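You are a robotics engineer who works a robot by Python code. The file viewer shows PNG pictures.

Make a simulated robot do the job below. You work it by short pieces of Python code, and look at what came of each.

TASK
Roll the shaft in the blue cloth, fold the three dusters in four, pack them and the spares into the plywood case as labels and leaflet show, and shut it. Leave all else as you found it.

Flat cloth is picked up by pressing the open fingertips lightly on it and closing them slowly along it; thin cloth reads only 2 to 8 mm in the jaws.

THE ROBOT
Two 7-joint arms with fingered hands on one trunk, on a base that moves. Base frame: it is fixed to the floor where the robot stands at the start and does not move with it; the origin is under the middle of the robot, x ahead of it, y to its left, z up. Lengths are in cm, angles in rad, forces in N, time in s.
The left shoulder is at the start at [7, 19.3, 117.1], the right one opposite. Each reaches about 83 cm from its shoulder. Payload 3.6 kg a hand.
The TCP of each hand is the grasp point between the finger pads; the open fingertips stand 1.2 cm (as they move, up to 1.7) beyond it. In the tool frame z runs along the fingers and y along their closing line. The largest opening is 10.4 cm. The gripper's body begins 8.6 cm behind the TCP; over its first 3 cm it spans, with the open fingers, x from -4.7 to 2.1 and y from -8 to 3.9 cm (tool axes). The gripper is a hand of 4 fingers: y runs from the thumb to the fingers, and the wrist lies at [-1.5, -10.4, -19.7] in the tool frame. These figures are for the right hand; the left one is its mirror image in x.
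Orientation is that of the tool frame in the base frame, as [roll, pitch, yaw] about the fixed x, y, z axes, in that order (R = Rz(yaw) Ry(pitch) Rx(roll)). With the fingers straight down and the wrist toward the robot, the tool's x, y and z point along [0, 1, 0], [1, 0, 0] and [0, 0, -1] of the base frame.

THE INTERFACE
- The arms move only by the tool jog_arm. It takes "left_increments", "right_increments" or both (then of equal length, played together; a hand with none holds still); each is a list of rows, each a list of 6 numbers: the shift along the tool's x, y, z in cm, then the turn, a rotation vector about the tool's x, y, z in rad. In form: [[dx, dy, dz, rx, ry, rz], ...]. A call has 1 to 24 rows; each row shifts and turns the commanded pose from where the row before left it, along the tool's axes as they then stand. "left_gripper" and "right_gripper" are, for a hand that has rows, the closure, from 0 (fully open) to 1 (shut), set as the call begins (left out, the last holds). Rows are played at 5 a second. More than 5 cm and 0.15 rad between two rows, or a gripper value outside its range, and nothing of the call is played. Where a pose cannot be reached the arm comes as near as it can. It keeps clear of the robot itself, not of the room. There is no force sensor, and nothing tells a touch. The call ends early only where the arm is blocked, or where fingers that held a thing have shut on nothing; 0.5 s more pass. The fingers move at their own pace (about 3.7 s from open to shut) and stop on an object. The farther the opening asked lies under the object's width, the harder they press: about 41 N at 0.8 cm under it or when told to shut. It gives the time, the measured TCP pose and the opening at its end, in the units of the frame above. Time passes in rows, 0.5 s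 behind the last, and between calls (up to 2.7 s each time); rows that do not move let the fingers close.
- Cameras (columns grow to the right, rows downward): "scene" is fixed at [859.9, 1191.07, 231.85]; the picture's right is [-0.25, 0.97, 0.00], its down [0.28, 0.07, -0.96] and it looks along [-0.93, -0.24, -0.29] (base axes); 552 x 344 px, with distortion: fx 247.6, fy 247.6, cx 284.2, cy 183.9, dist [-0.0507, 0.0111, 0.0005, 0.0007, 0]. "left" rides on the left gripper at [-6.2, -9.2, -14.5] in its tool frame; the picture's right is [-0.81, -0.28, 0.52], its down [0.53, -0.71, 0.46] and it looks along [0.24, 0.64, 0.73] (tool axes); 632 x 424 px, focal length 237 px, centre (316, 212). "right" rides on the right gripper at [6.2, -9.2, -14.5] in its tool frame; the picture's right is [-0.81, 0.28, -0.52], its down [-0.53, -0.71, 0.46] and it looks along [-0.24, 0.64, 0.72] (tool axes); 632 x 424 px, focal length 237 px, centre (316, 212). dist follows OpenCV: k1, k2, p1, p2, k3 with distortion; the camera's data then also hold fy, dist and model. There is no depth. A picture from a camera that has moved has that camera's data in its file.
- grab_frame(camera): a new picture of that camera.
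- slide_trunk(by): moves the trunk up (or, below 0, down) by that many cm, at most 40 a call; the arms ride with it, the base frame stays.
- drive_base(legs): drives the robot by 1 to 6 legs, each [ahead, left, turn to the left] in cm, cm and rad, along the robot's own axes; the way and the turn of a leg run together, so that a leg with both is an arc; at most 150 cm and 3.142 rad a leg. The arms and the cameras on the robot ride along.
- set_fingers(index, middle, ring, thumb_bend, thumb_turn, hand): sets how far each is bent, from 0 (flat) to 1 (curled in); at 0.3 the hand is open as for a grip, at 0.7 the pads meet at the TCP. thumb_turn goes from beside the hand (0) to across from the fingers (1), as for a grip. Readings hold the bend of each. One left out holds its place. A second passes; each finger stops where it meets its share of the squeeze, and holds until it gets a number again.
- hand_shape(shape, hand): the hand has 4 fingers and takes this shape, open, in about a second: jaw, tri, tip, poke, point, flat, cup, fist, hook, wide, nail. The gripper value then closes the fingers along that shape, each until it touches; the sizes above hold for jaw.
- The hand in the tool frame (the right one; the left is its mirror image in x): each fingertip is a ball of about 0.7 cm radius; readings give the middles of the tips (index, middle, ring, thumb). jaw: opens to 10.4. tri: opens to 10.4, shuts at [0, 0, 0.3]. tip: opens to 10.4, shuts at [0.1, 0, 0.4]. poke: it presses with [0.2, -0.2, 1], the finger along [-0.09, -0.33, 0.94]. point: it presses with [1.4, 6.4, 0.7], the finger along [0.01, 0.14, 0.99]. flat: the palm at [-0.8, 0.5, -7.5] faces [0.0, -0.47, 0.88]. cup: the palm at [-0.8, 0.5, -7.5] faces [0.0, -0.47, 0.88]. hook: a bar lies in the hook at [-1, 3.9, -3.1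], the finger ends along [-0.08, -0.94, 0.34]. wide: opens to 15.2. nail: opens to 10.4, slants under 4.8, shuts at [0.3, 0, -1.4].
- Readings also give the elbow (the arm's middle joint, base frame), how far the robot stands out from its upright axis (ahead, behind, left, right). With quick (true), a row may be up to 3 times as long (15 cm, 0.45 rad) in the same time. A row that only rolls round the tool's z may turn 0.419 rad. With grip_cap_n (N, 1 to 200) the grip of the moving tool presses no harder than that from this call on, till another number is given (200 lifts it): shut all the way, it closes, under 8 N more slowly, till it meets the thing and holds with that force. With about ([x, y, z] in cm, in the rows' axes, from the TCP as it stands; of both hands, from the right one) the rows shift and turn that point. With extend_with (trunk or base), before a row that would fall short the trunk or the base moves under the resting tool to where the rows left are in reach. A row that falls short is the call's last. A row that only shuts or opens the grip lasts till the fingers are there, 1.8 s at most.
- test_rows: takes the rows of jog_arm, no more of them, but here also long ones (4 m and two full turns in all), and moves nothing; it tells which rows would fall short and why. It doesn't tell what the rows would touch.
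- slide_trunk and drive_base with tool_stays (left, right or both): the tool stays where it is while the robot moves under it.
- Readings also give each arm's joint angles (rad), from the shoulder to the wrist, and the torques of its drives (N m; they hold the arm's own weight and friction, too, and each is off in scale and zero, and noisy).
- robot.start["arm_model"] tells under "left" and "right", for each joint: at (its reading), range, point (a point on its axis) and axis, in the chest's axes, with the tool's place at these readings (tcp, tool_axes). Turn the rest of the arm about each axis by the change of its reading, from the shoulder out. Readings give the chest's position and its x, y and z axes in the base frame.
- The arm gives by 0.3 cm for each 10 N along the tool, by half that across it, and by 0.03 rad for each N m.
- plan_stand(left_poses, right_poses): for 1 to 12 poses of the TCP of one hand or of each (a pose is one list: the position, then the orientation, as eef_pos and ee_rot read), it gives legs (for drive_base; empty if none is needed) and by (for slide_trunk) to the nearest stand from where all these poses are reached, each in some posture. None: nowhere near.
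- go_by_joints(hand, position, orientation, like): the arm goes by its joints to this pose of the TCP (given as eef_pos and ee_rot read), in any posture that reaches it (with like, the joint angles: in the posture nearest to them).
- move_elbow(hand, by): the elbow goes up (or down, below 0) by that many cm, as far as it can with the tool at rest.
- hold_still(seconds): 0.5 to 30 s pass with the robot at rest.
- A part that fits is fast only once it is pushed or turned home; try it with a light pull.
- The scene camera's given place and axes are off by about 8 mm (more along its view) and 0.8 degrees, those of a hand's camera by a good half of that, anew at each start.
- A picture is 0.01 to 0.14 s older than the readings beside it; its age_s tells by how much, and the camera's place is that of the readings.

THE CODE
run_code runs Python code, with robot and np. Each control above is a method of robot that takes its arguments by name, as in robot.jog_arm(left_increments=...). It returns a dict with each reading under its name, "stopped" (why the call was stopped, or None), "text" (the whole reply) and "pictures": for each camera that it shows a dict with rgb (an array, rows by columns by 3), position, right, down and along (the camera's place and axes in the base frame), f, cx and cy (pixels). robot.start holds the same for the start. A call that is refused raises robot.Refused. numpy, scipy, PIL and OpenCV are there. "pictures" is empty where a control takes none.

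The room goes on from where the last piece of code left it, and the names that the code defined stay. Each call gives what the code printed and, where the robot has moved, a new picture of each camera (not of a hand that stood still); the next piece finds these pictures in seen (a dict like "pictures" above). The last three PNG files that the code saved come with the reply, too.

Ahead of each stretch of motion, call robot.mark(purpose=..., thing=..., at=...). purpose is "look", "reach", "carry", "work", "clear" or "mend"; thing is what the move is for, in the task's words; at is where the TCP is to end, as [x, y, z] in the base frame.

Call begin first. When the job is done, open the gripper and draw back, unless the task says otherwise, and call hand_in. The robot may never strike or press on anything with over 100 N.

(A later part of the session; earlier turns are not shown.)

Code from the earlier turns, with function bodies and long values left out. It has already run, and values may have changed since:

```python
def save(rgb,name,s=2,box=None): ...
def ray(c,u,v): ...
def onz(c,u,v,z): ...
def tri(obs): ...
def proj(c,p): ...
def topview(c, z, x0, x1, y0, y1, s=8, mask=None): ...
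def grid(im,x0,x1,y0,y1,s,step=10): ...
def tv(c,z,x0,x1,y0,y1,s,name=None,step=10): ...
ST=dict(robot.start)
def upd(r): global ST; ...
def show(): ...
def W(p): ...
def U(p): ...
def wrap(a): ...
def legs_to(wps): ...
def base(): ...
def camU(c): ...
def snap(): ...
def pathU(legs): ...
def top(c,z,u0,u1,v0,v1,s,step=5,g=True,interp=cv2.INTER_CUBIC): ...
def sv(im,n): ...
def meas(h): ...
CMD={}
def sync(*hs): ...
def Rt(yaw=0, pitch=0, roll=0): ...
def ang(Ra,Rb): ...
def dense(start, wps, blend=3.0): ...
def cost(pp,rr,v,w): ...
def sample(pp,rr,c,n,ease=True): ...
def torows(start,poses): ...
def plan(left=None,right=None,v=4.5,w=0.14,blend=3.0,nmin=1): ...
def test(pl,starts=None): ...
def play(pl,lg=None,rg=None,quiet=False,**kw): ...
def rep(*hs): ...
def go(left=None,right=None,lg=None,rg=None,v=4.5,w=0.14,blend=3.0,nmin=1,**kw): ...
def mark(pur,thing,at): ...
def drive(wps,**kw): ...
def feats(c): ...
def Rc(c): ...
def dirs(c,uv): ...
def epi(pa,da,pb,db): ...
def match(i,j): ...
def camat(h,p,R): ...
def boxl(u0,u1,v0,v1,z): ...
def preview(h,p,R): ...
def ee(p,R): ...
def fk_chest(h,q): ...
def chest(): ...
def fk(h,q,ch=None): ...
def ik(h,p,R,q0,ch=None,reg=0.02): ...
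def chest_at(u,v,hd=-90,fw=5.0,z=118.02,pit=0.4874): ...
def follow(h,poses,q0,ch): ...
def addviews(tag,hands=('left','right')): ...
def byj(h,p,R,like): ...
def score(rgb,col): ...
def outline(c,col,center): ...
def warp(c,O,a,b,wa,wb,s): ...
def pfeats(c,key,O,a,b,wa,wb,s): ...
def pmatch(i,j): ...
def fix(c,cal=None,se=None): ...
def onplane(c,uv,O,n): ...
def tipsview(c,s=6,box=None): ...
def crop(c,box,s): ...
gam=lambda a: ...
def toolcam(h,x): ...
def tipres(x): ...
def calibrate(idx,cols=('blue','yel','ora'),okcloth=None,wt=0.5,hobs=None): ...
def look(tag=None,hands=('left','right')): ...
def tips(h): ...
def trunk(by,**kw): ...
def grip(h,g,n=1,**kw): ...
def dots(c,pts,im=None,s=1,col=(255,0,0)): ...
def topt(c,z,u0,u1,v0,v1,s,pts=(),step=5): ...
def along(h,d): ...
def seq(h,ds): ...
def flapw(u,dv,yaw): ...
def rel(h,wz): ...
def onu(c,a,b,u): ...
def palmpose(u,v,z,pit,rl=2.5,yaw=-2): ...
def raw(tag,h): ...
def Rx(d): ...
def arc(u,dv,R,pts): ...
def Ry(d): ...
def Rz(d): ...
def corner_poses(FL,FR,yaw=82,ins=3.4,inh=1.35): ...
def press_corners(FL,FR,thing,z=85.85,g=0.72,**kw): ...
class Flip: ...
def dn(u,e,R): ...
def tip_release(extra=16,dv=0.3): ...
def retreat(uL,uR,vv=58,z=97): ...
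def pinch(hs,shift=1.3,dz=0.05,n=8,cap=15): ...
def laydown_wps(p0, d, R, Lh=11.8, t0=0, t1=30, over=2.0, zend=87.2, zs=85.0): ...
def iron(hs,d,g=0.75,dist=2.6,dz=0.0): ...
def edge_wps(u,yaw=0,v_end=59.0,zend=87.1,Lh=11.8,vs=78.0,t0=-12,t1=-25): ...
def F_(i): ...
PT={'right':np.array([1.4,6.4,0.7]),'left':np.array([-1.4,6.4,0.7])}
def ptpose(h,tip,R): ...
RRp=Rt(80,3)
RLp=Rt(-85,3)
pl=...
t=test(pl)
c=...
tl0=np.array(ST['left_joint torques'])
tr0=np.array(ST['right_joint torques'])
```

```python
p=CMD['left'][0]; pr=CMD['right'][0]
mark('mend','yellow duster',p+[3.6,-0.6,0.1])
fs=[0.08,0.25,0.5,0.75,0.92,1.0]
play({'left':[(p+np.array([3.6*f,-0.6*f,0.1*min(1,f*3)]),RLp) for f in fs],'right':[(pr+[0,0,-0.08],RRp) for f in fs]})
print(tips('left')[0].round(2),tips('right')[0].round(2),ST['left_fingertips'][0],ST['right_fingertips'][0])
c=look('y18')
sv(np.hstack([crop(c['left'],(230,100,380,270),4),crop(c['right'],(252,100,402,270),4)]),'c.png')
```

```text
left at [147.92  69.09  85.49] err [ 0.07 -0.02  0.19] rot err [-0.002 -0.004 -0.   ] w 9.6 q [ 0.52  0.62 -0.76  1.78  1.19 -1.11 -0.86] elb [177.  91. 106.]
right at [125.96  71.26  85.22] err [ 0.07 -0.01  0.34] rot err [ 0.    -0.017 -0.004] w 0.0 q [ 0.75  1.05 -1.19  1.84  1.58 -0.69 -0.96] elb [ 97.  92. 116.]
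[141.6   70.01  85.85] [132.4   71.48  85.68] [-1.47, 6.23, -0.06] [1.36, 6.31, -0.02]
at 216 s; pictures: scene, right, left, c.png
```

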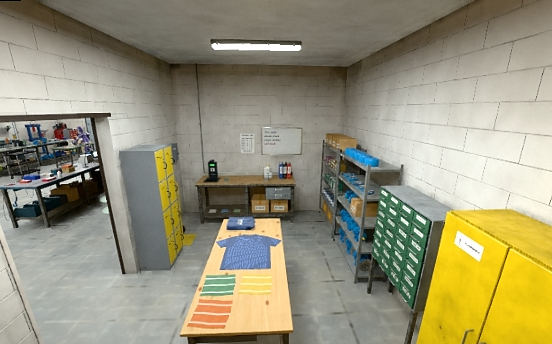

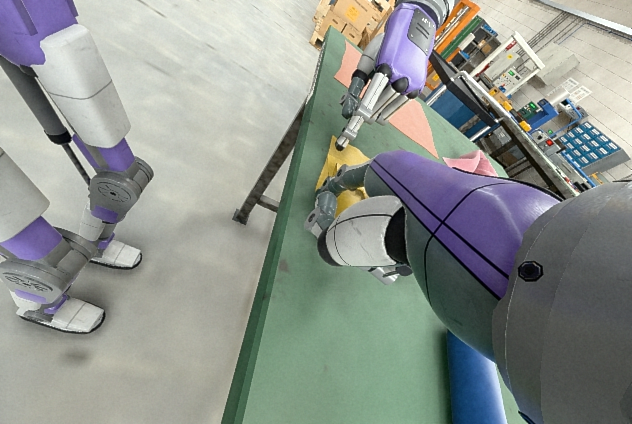

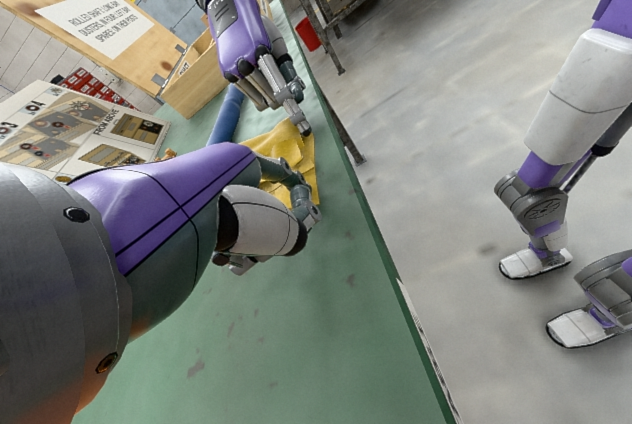

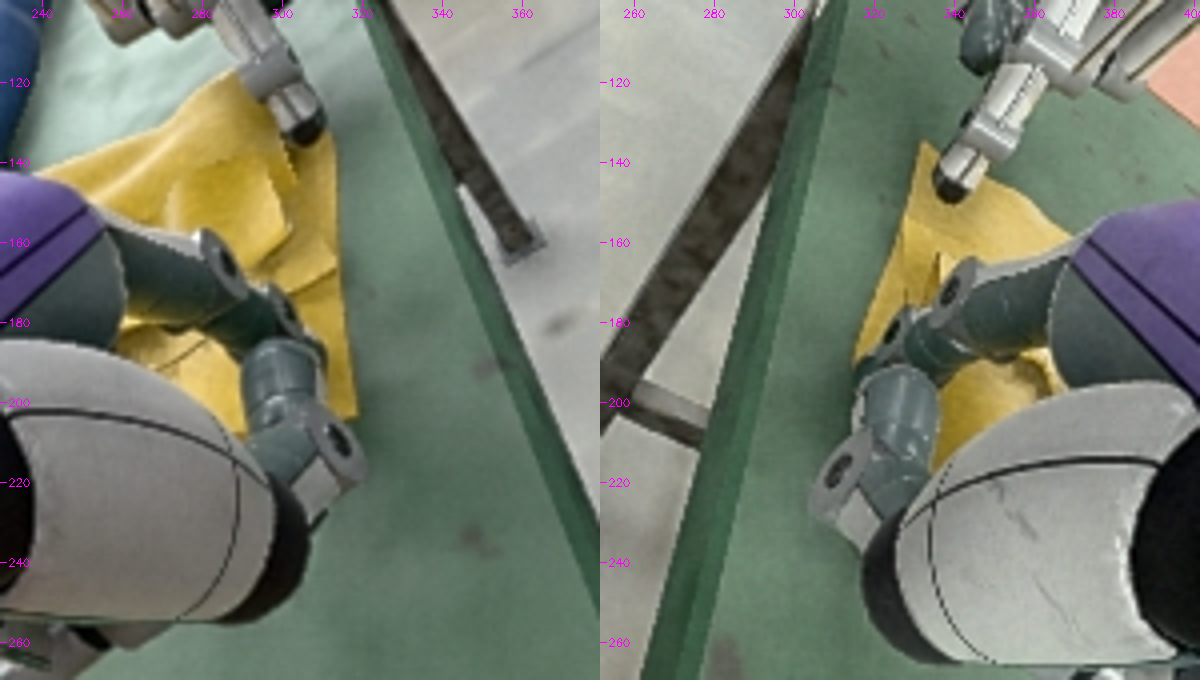

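```python
p=CMD['left'][0]
tgt=ptpose('left',(137.85,70.5,85.3),RLp)[0]
mark('mend','yellow duster',tgt)
go(left=[(p+[-0.3,0,0.9],RLp),(tgt+[0.1,0,1.3],RLp),(tgt,RLp)],v=1.5,blend=0.8)
print(tips('left')[0].round(2),tips('right')[0].round(2),ST['left_fingertips'][0],ST['right_fingertips'][0]); rep('right')
```

```text
left at [144.12  69.62  85.25] err [-0.03 -0.03  0.3 ] rot err [-0.003  0.01  -0.   ] w 0.0 q [ 0.54  0.54 -0.81  1.77  1.12 -1.1  -0.8 ] elb [175.  91. 105.]
[137.59  70.38  85.79] [132.33  71.58  85.69] [-1.32, 6.46, -0.14] [1.43, 6.21, -0.06]
right at [125.99  71.27  85.19] err [ 0.09 -0.01  0.31] rot err [ 0.002 -0.018 -0.003] w 9.6 q [ 0.74  1.05 -1.19  1.83  1.59 -0.69 -0.97] elb [ 97.  92. 116.]
at 218 s; pictures: scene, right, left
```

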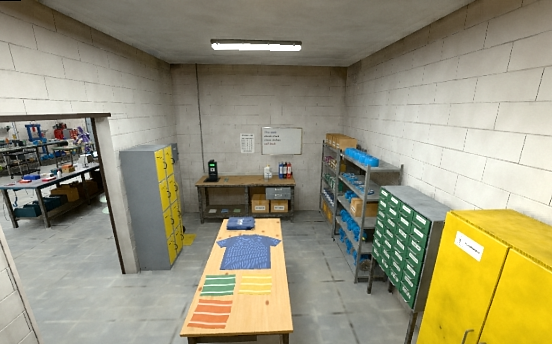

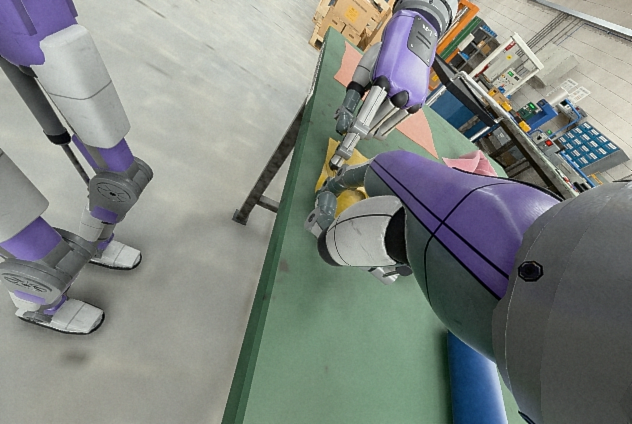

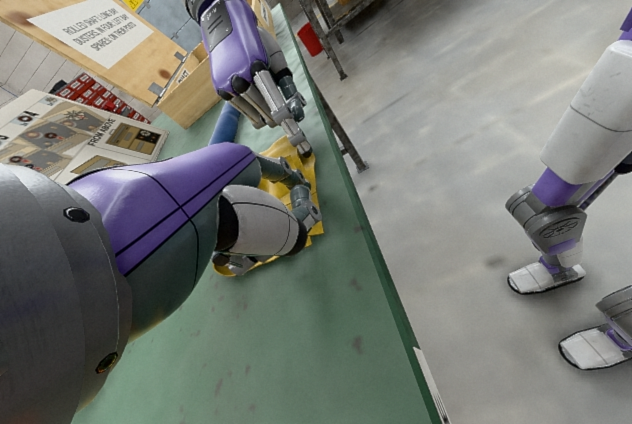

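```python
p=CMD['left'][0]; pr=CMD['right'][0]
mark('mend','yellow duster',p+[3.7,-0.6,0.05])
fs=[0.08,0.25,0.5,0.75,0.92,1.0]
play({'left':[(p+np.array([3.7*f,-0.6*f,0.05*min(1,f*3)]),RLp) for f in fs]})
print(tips('left')[0].round(2),tips('right')[0].round(2),ST['left_fingertips'][0],ST['right_fingertips'][0])
c=look('y19')
sv(np.hstack([crop(c['left'],(230,100,380,270),4),crop(c['right'],(252,100,402,270),4)]),'c.png')
```

```text
left at [147.71  69.09  85.3 ] err [-0.14  0.04  0.3 ] rot err [-0.001  0.01  -0.002] w 9.6 q [ 0.52  0.62 -0.77  1.77  1.21 -1.09 -0.88] elb [177.  91. 106.]
[141.46  69.99  85.71] [132.57  71.51  85.59] [-1.43, 6.17, -0.02] [1.4, 6.44, 0.02]
at 219 s; pictures: scene, right, left, c.png
```

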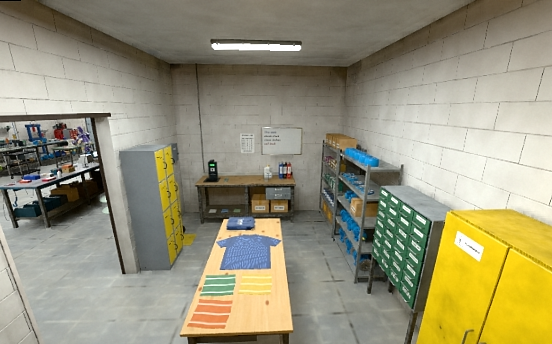

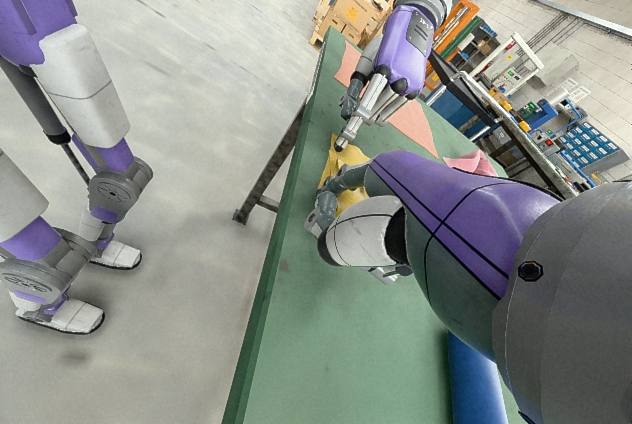

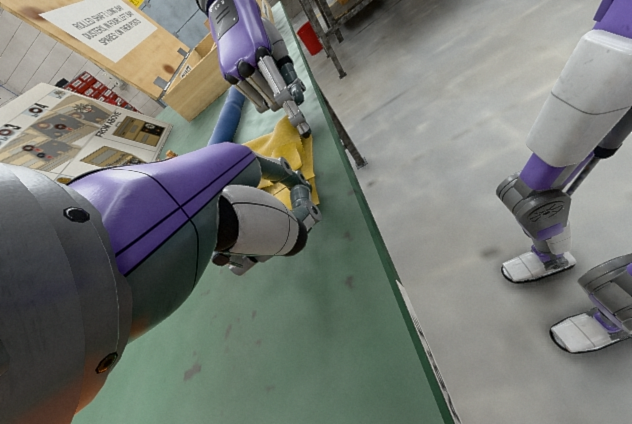

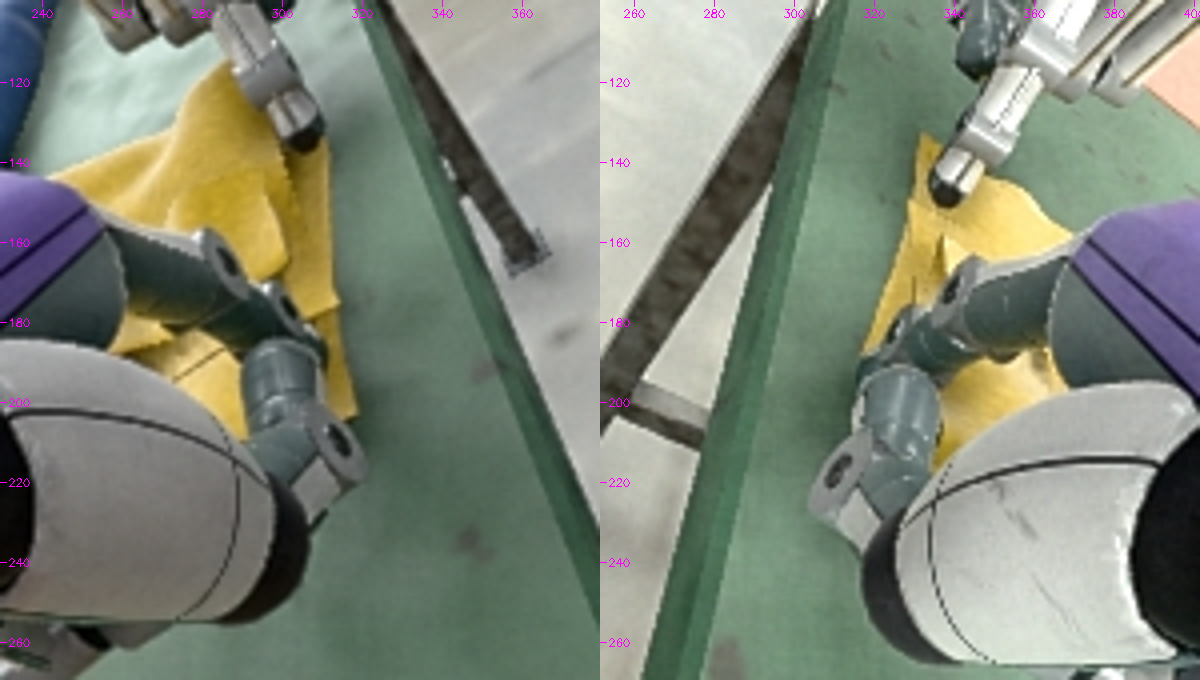

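```python
sv(np.hstack([top(c['left'],85.3,122,150,54,78,24),top(c['right'],85.3,122,150,54,78,24)]),'c.png')
print(onz(c['left'],314,175.5,85.3).round(2),onz(c['left'],318.5,203.3,85.1).round(2),onz(c['right'],328.5,149,85.3).round(2),onz(c['right'],332,133,85.1).round(2))
```

```text
[139.88  71.    85.3 ] [143.25  70.66  85.1 ] [140.29  70.96  85.3 ] [144.28  70.53  85.1 ]
at 219 s; pictures: c.png
```

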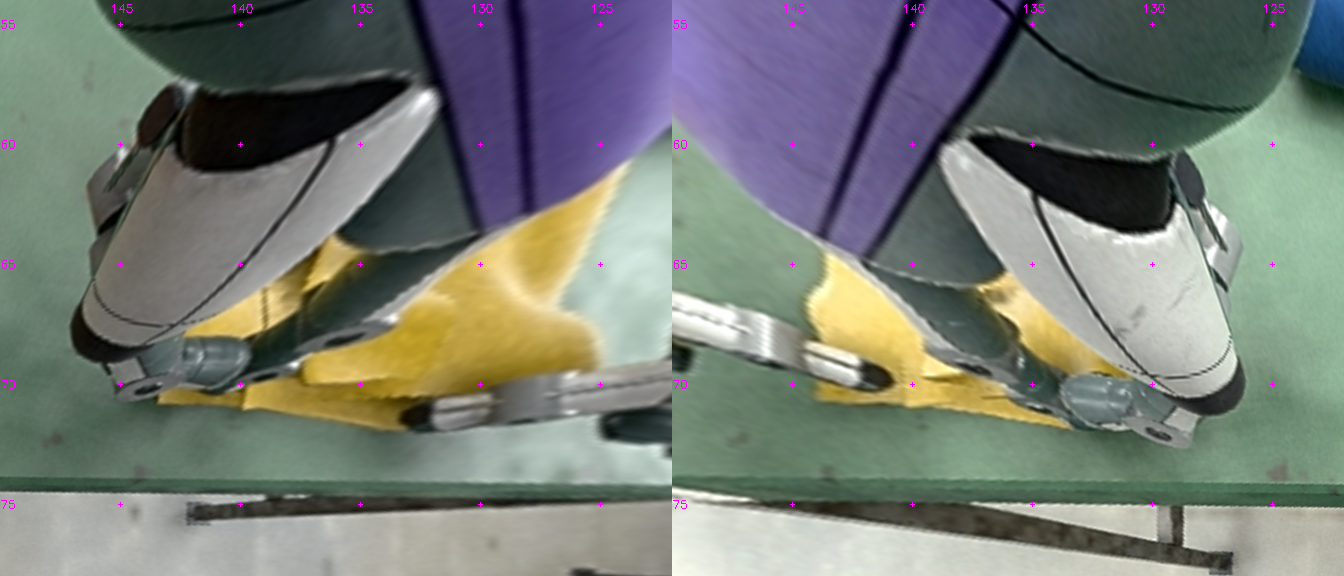

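```python
for h in ('left','right'): PT[h]=np.array([-1.4 if h=='left' else 1.4,6.27,-0.03])
pl_=ptpose('left',(134,62.5,90),RLp); pr_=ptpose('right',(128.5,68,90),RRp)
mark('mend','yellow duster',pl_[0])
go(left=[(CMD['left'][0]+[0,0,4.5],RLp),pl_],right=[(CMD['right'][0]+[0,0,3.5],RRp),pr_],v=3,blend=2)
c=look('y20')
sv(np.hstack([top(c['left'],85.4,122,150,54,78,24),top(c['right'],85.4,122,150,54,78,24)]),'c.png')
```

```text
left at [140.46  61.59  89.88] err [ 0.1  -0.07  0.24] rot err [-0.002  0.001 -0.   ] w 0.0 q [ 0.78  0.37 -0.82  1.53  1.16 -1.21 -0.8 ] elb [170.  84. 107.]
right at [122.05  67.62  89.73] err [-0.04 -0.09  0.09] rot err [ 0.001 -0.004 -0.002] w 9.6 q [ 0.85  1.1  -1.14  1.78  1.75 -0.83 -1.06] elb [ 96.  91. 118.]
at 221 s; pictures: scene, right, left, c.png
```

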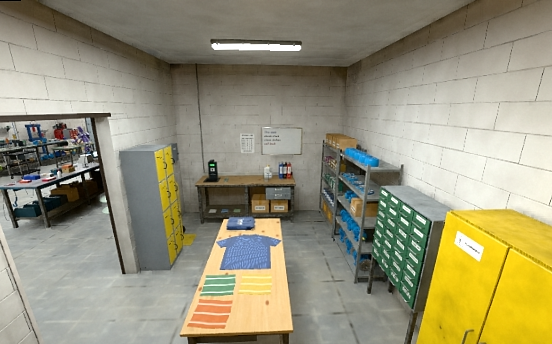

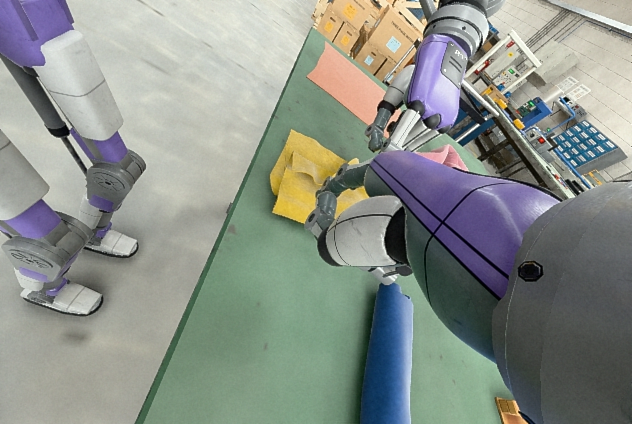

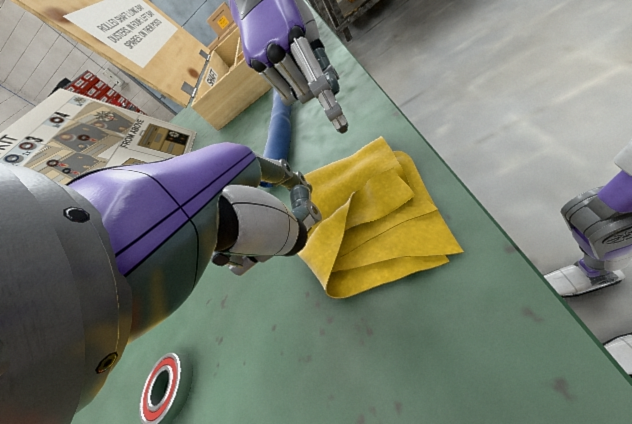

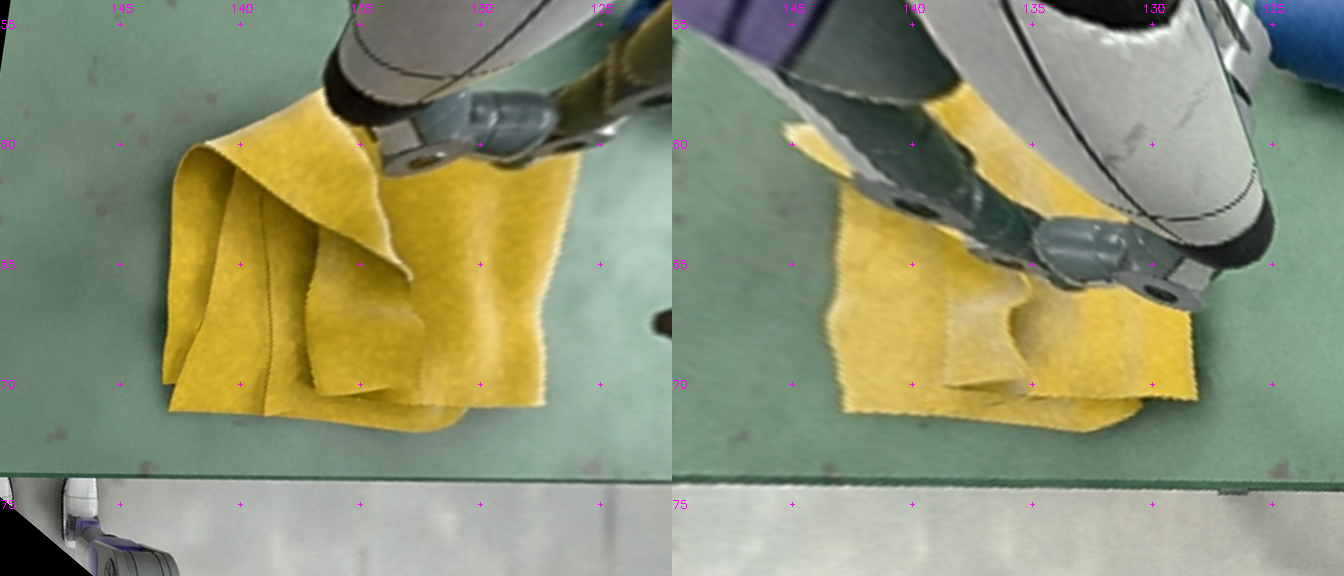

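```python
RRq=Rt(85,8)
a=ptpose('left',(141.9,69.0,85.35),RLp); b=ptpose('right',(126.3,69.2,85.62),RRq)
mark('mend','yellow duster',b[0])
pl=plan(left=[ptpose('left',(141.5,68.5,89),RLp),a],right=[ptpose('right',(126,69.2,88.5),RRq),b],v=2.2,blend=2)
t=test(pl); print(t[:30])
if t.startswith('every'):
    play(pl); print(tips('left')[0].round(2),tips('right').round(2))
    p=CMD['right'][0]; fs=[0.08,0.25,0.5,0.75,0.92,1.0]
    mark('mend','yellow duster',p+[3.5,-0.1,0.08])
    play({'right':[(p+np.array([3.5*f,-0.1*f,0.08*min(1,f*3)]),RRq) for f in fs]})
    print(tips('left')[0].round(2),tips('right')[0].round(2))
    c=look('y21')
    sv(np.hstack([crop(c['left'],(230,100,380,270),4),crop(c['right'],(252,100,402,270),4)]),'b.png')
    sv(np.hstack([top(c['left'],85.4,122,150,54,78,24),top(c['right'],85.4,122,150,54,78,24)]),'c.png')
```

```text
every row is in reach
left fin
left at [148.29  68.05  85.36] err [ 0.04 -0.1   0.37] rot err [-0.004  0.01  -0.   ] w 0.0 q [ 0.54  0.61 -0.76  1.73  1.23 -1.1  -0.91] elb [177.  91. 106.]
right at [119.95  68.31  84.75] err [-0.04 -0.04  0.03] rot err [ 0.003 -0.004  0.002] w 9.6 q [ 0.73  1.04 -1.08  1.55  1.98 -0.88 -1.49] elb [ 97.  92. 116.]
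[141.77  68.87  85.69] [[126.26  69.13  85.63]
 [118.3   67.48  90.37]
 [117.88  65.92  90.73]
 [122.76  69.81  87.9 ]]
right at [123.49  68.21  84.9 ] err [-0.01 -0.03  0.1 ] rot err [ 0.003 -0.004  0.002] w 9.6 q [ 0.77  1.   -1.14  1.61  1.9  -0.82 -1.37] elb [ 98.  91. 115.]
[141.91  68.93  85.84] [129.79  69.04  85.78]
at 225 s; pictures: scene, right, left, b.png, c.png
```

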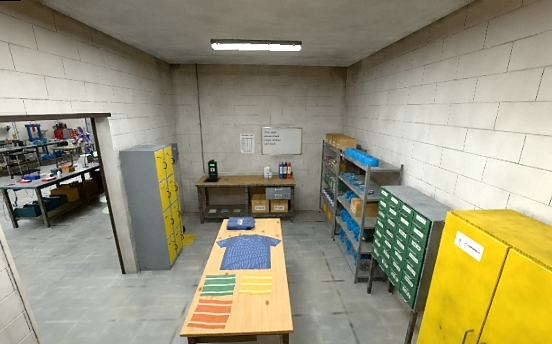

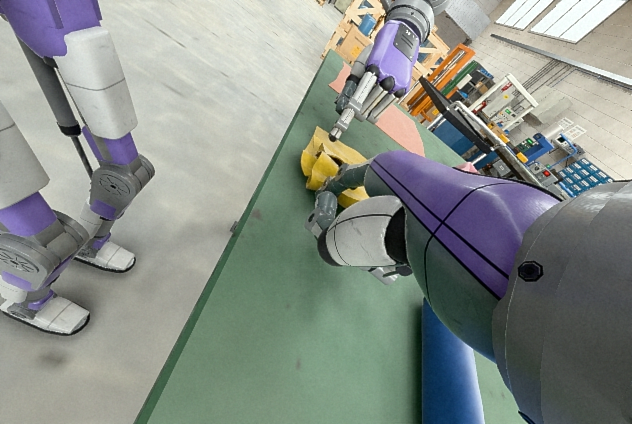

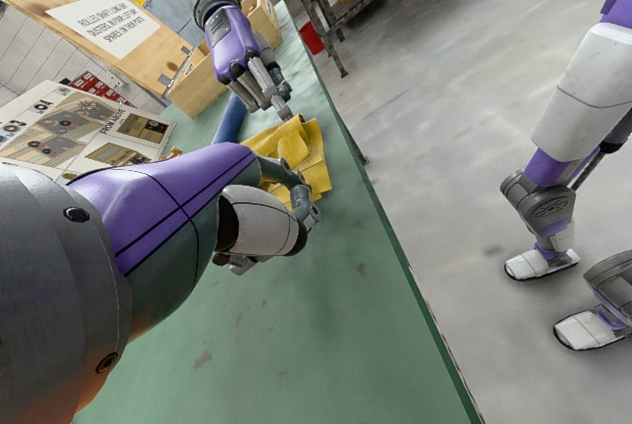

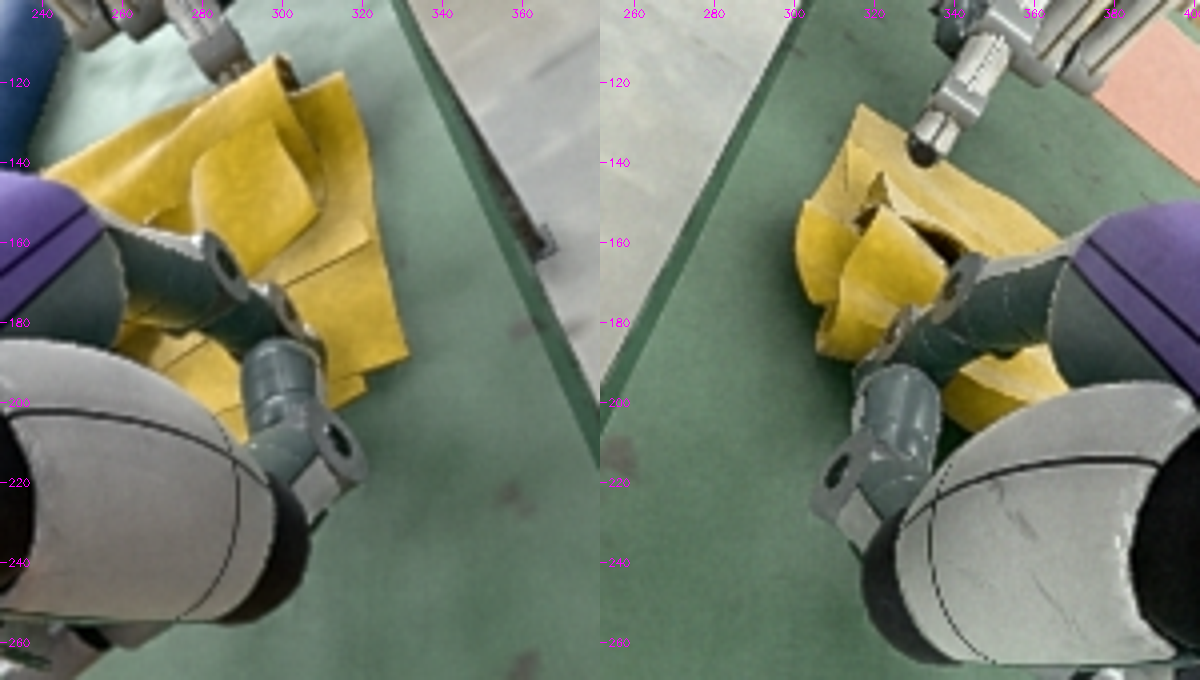

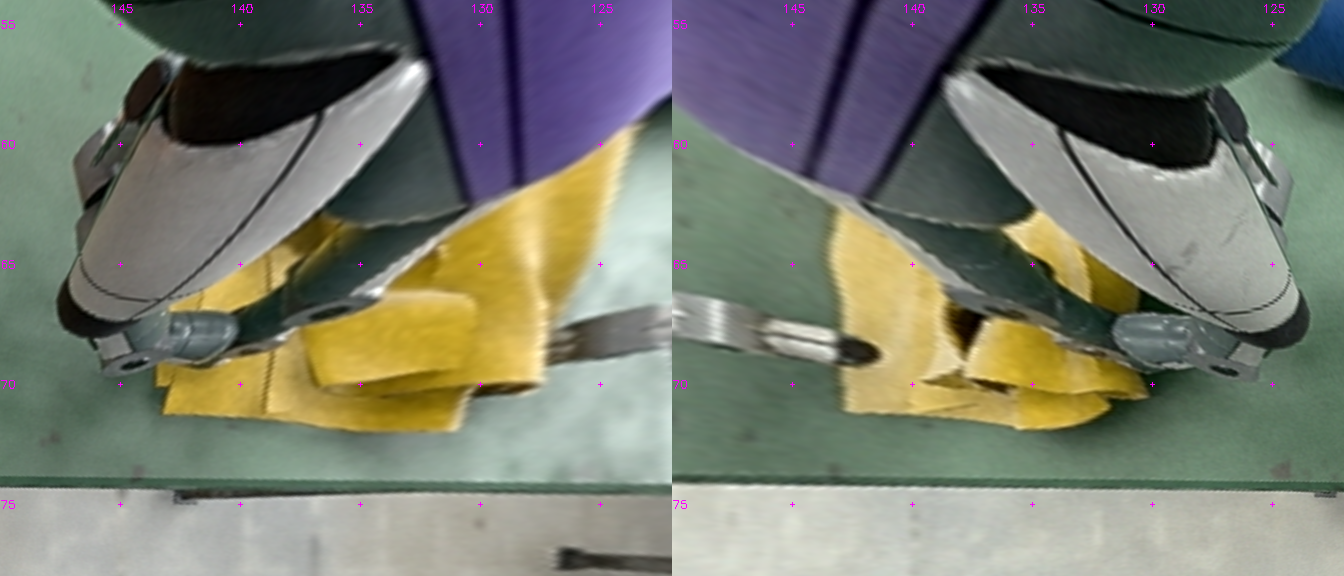

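```python
mark('mend','yellow duster',(133,66.5,93))
pl=plan(left=[(CMD['left'][0]+[0.5,0,4],RLp),((153,62,94),Rt(-65,3))],right=[(CMD['right'][0]+[-1.2,0,0.6],RRq),(CMD['right'][0]+[-1,0,6],RRq),((132,65.5,93),Rt(85,0))],v=3.5,blend=2)
t=test(pl); print(t[:30])
if t.startswith('every'):
    play(pl)
    upd(robot.hand_shape(shape='jaw',hand='right')); upd(robot.hand_shape(shape='jaw',hand='left'))
    c=look('y22')
    sv(np.hstack([top(c['left'],85.4,122,150,54,78,24),top(c['right'],85.4,122,150,54,78,24)]),'c.png')
```

```text
every row is in reach
left fin
left at [153.08  61.92  94.21] err [ 0.08 -0.08  0.21] rot err [-0.001  0.002  0.004] w 0.0 q [ 0.63  0.71 -0.61  1.86  1.17 -1.16 -0.5 ] elb [180.  89. 109.]
right at [131.93  65.43  93.13] err [-0.07 -0.07  0.13] rot err [0.    0.004 0.002] w 9.6 q [ 1.06  0.86 -1.23  1.82  1.51 -0.97 -0.72] elb [101.  84. 117.]
at 230 s; pictures: scene, right, left, c.png
```

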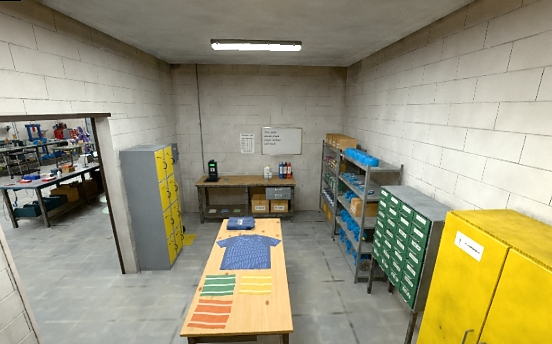

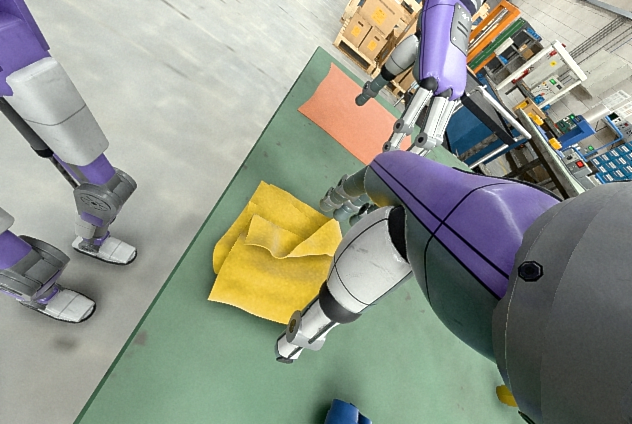

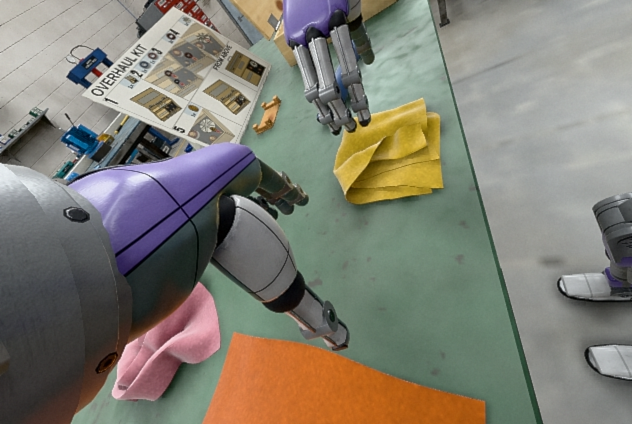

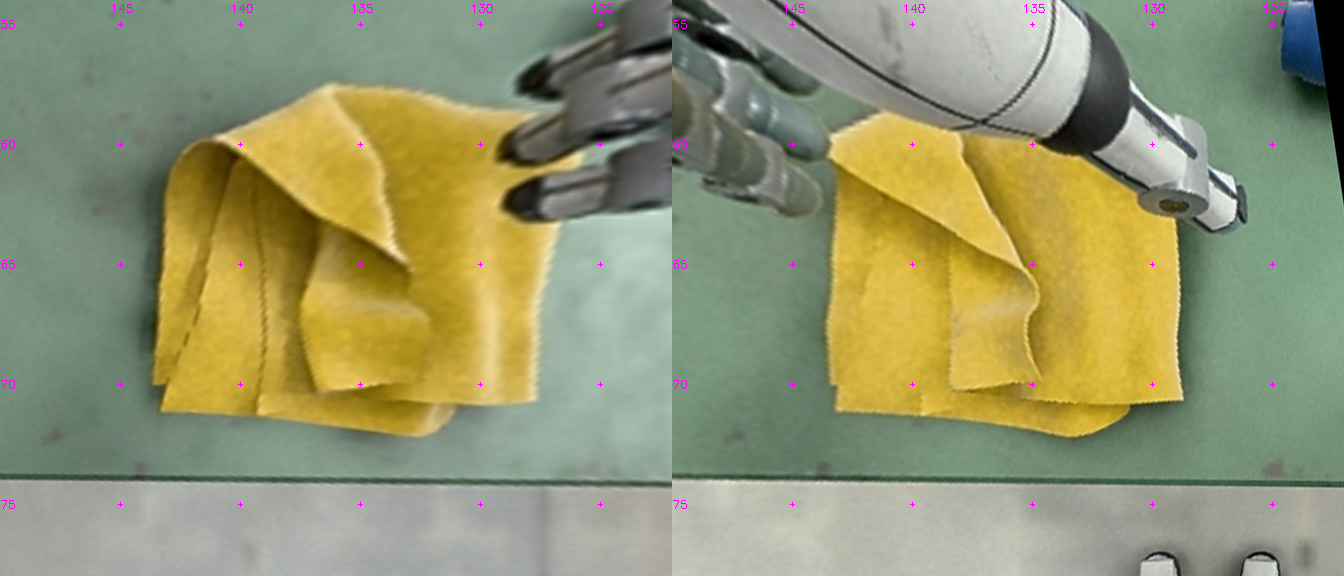

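```python
R_=Rt(88,0); tgt=np.array([135.8,68.7,86.8])
mark('mend','yellow duster',tgt)
pl=plan(right=[(tgt+[-0.3,0,2.5],R_),(tgt,R_)],v=1.0,blend=2)
t=test(pl); print(t[:30])
if t.startswith('every'):
    play(pl,rg=0.55); print(tips('right').round(2))
    c=look('y23')
    sv(np.hstack([crop(c['left'],(330,80,460,220),5),crop(c['right'],(230,190,360,330),5)]),'c.png')
```

```text
every row is in reach
right fi
right at [135.78  68.66  86.97] err [-0.02 -0.04  0.17] rot err [-0.    -0.004  0.003] w 4.54 q [ 0.95  0.76 -1.3   1.78  1.38 -0.87 -0.73] elb [103.  85. 113.]
[[138.76  69.11  86.58]
 [138.76  67.51  86.61]
 [138.81  65.88  86.99]
 [132.68  68.78  86.74]]
at 234 s; pictures: scene, right, c.png
```

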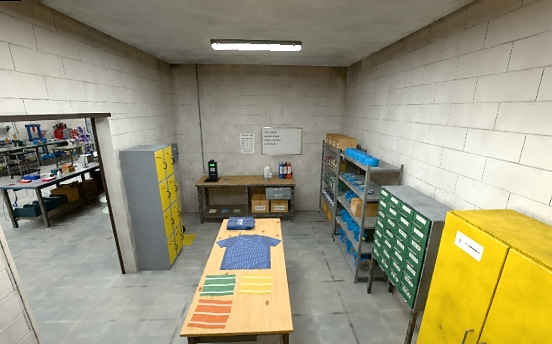

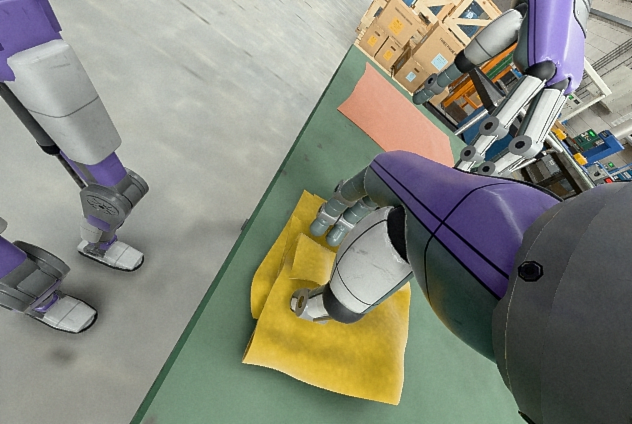

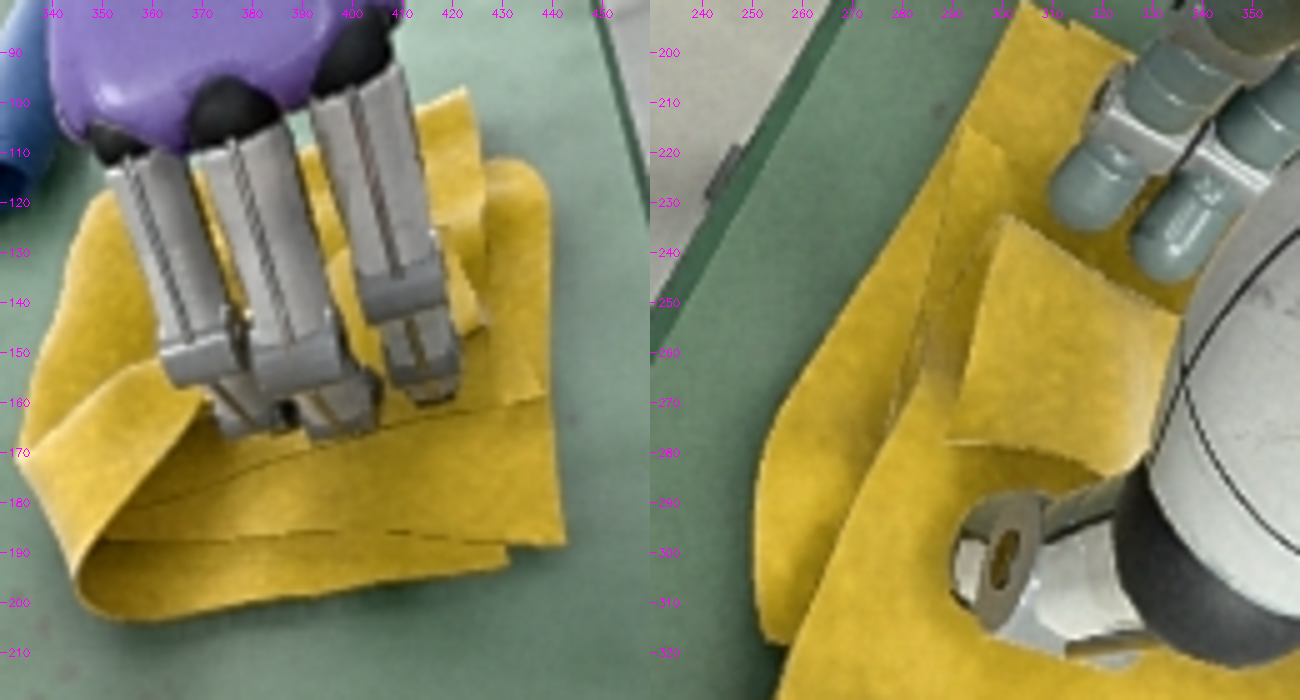

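```python
p,R=CMD['right']
play({'right':[(p+[0,0,dz],R) for dz in (-0.2,-0.3,-0.3,-0.3,-0.3,-0.25,-0.2,-0.15,-0.1,-0.1)]},rg=1,grip_cap_n=15)
print(ST['right_fingertips'])
mark('mend','yellow duster',(138,64,97))
go(right=[((137.5,68,91),Rt(88,0)),((137,64,97),Rt(85,5))],v=2.5)
print(ST['right_fingertips'])
c=look('y24')
```

```text
right at [135.79  68.66  86.83] err [-0.01 -0.04  0.13] rot err [ 0.002 -0.002  0.003] w 0.0 q [ 0.95  0.76 -1.3   1.78  1.38 -0.87 -0.73] elb [103.  85. 113.]
[[0.62, 0.54, 0.52], [-1.11, 0.33, 0.42], [-2.67, -0.12, 0.14], [-0.05, -0.9, 0.4]]
right at [136.95  63.92  97.11] err [-0.05 -0.08  0.11] rot err [0.005 0.001 0.002] w 0.0 q [ 1.1   0.76 -1.19  1.81  1.54 -0.98 -0.66] elb [103.  82. 116.]
[[0.62, 0.54, 0.52], [-1.0, 0.31, 0.44], [-2.67, -0.12, 0.14], [0.0, -0.77, 0.37]]
at 241 s; pictures: scene, right
```

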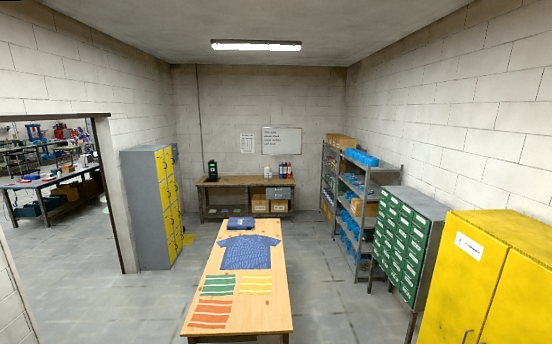

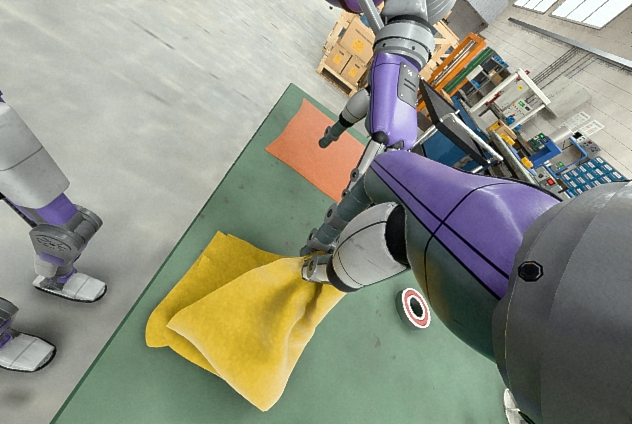

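```python
sv(crop(c['left'],(260,0,500,240),4),'a.png')
sv(crop(c['right'],(130,210,370,424),4),'b.png')
```

```text
at 241 s; pictures: a.png, b.png
```

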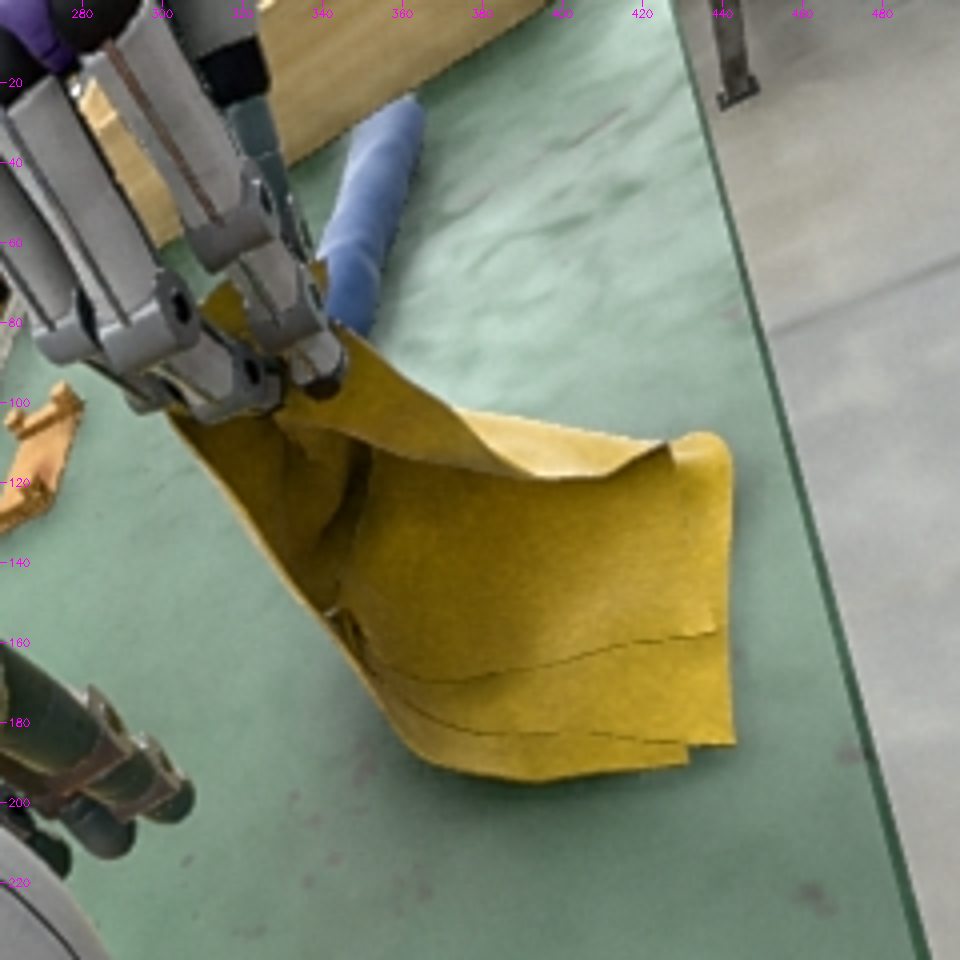

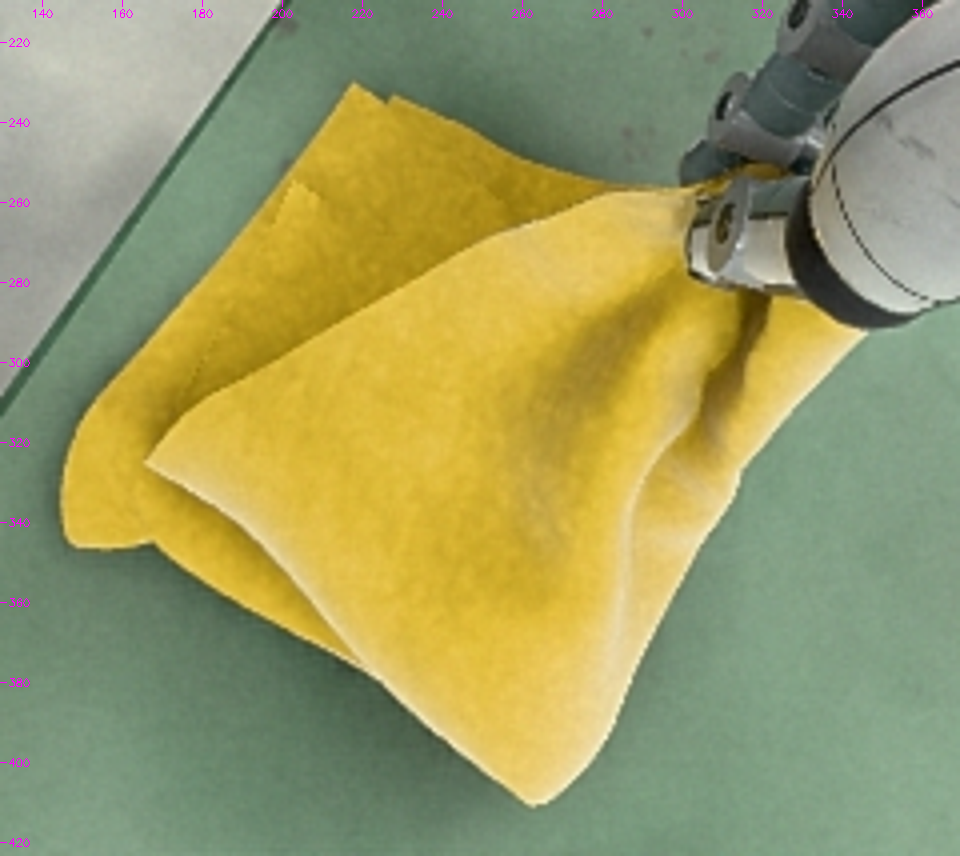

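```python
mark('mend','yellow duster',(137,59,118))
pl=plan(right=[((137,61,108),Rt(85,15)),((137,59,118),Rt(85,25))],left=[((155,60,99),Rt(-70,25))],v=2.8)
t=test(pl); print(t[:200])
if t.startswith('every'):
    play(pl,lg=0.4); print(ST['right_fingertips'])
    c=look('y25')
    sv(crop(c['left'],(200,0,632,424),2.3),'a.png'); sv(crop(c['right'],(120,150,420,424),3.3),'b.png')
```

```text
every row is in reach
left fingertips at the last pose, as now bent (base frame): [[122.5, 104.3, 101.4], [123.5, 102.9, 101.4], [124.6, 101.8, 101.7], [131.2, 110.5, 96.5]]
right fingertips at the la
left at [155.1  60.   99.2] err [0.1 0.  0.2] rot err [-0.002 -0.003  0.003] w 6.24 q [ 0.51  0.75 -0.37  1.75  1.66 -1.05 -0.97] elb [181.  92. 109.]
right at [136.95  58.86 118.14] err [-0.05 -0.14  0.14] rot err [ 0.002 -0.001  0.003] w 0.0 q [ 1.29  0.77 -0.87  1.71  1.98 -1.12 -0.74] elb [102.  80. 121.]
[[0.66, 0.45, 0.52], [-1.0, 0.31, 0.44], [-2.67, -0.12, 0.14], [0.0, -0.77, 0.37]]
at 246 s; pictures: scene, right, left, a.png, b.png
```

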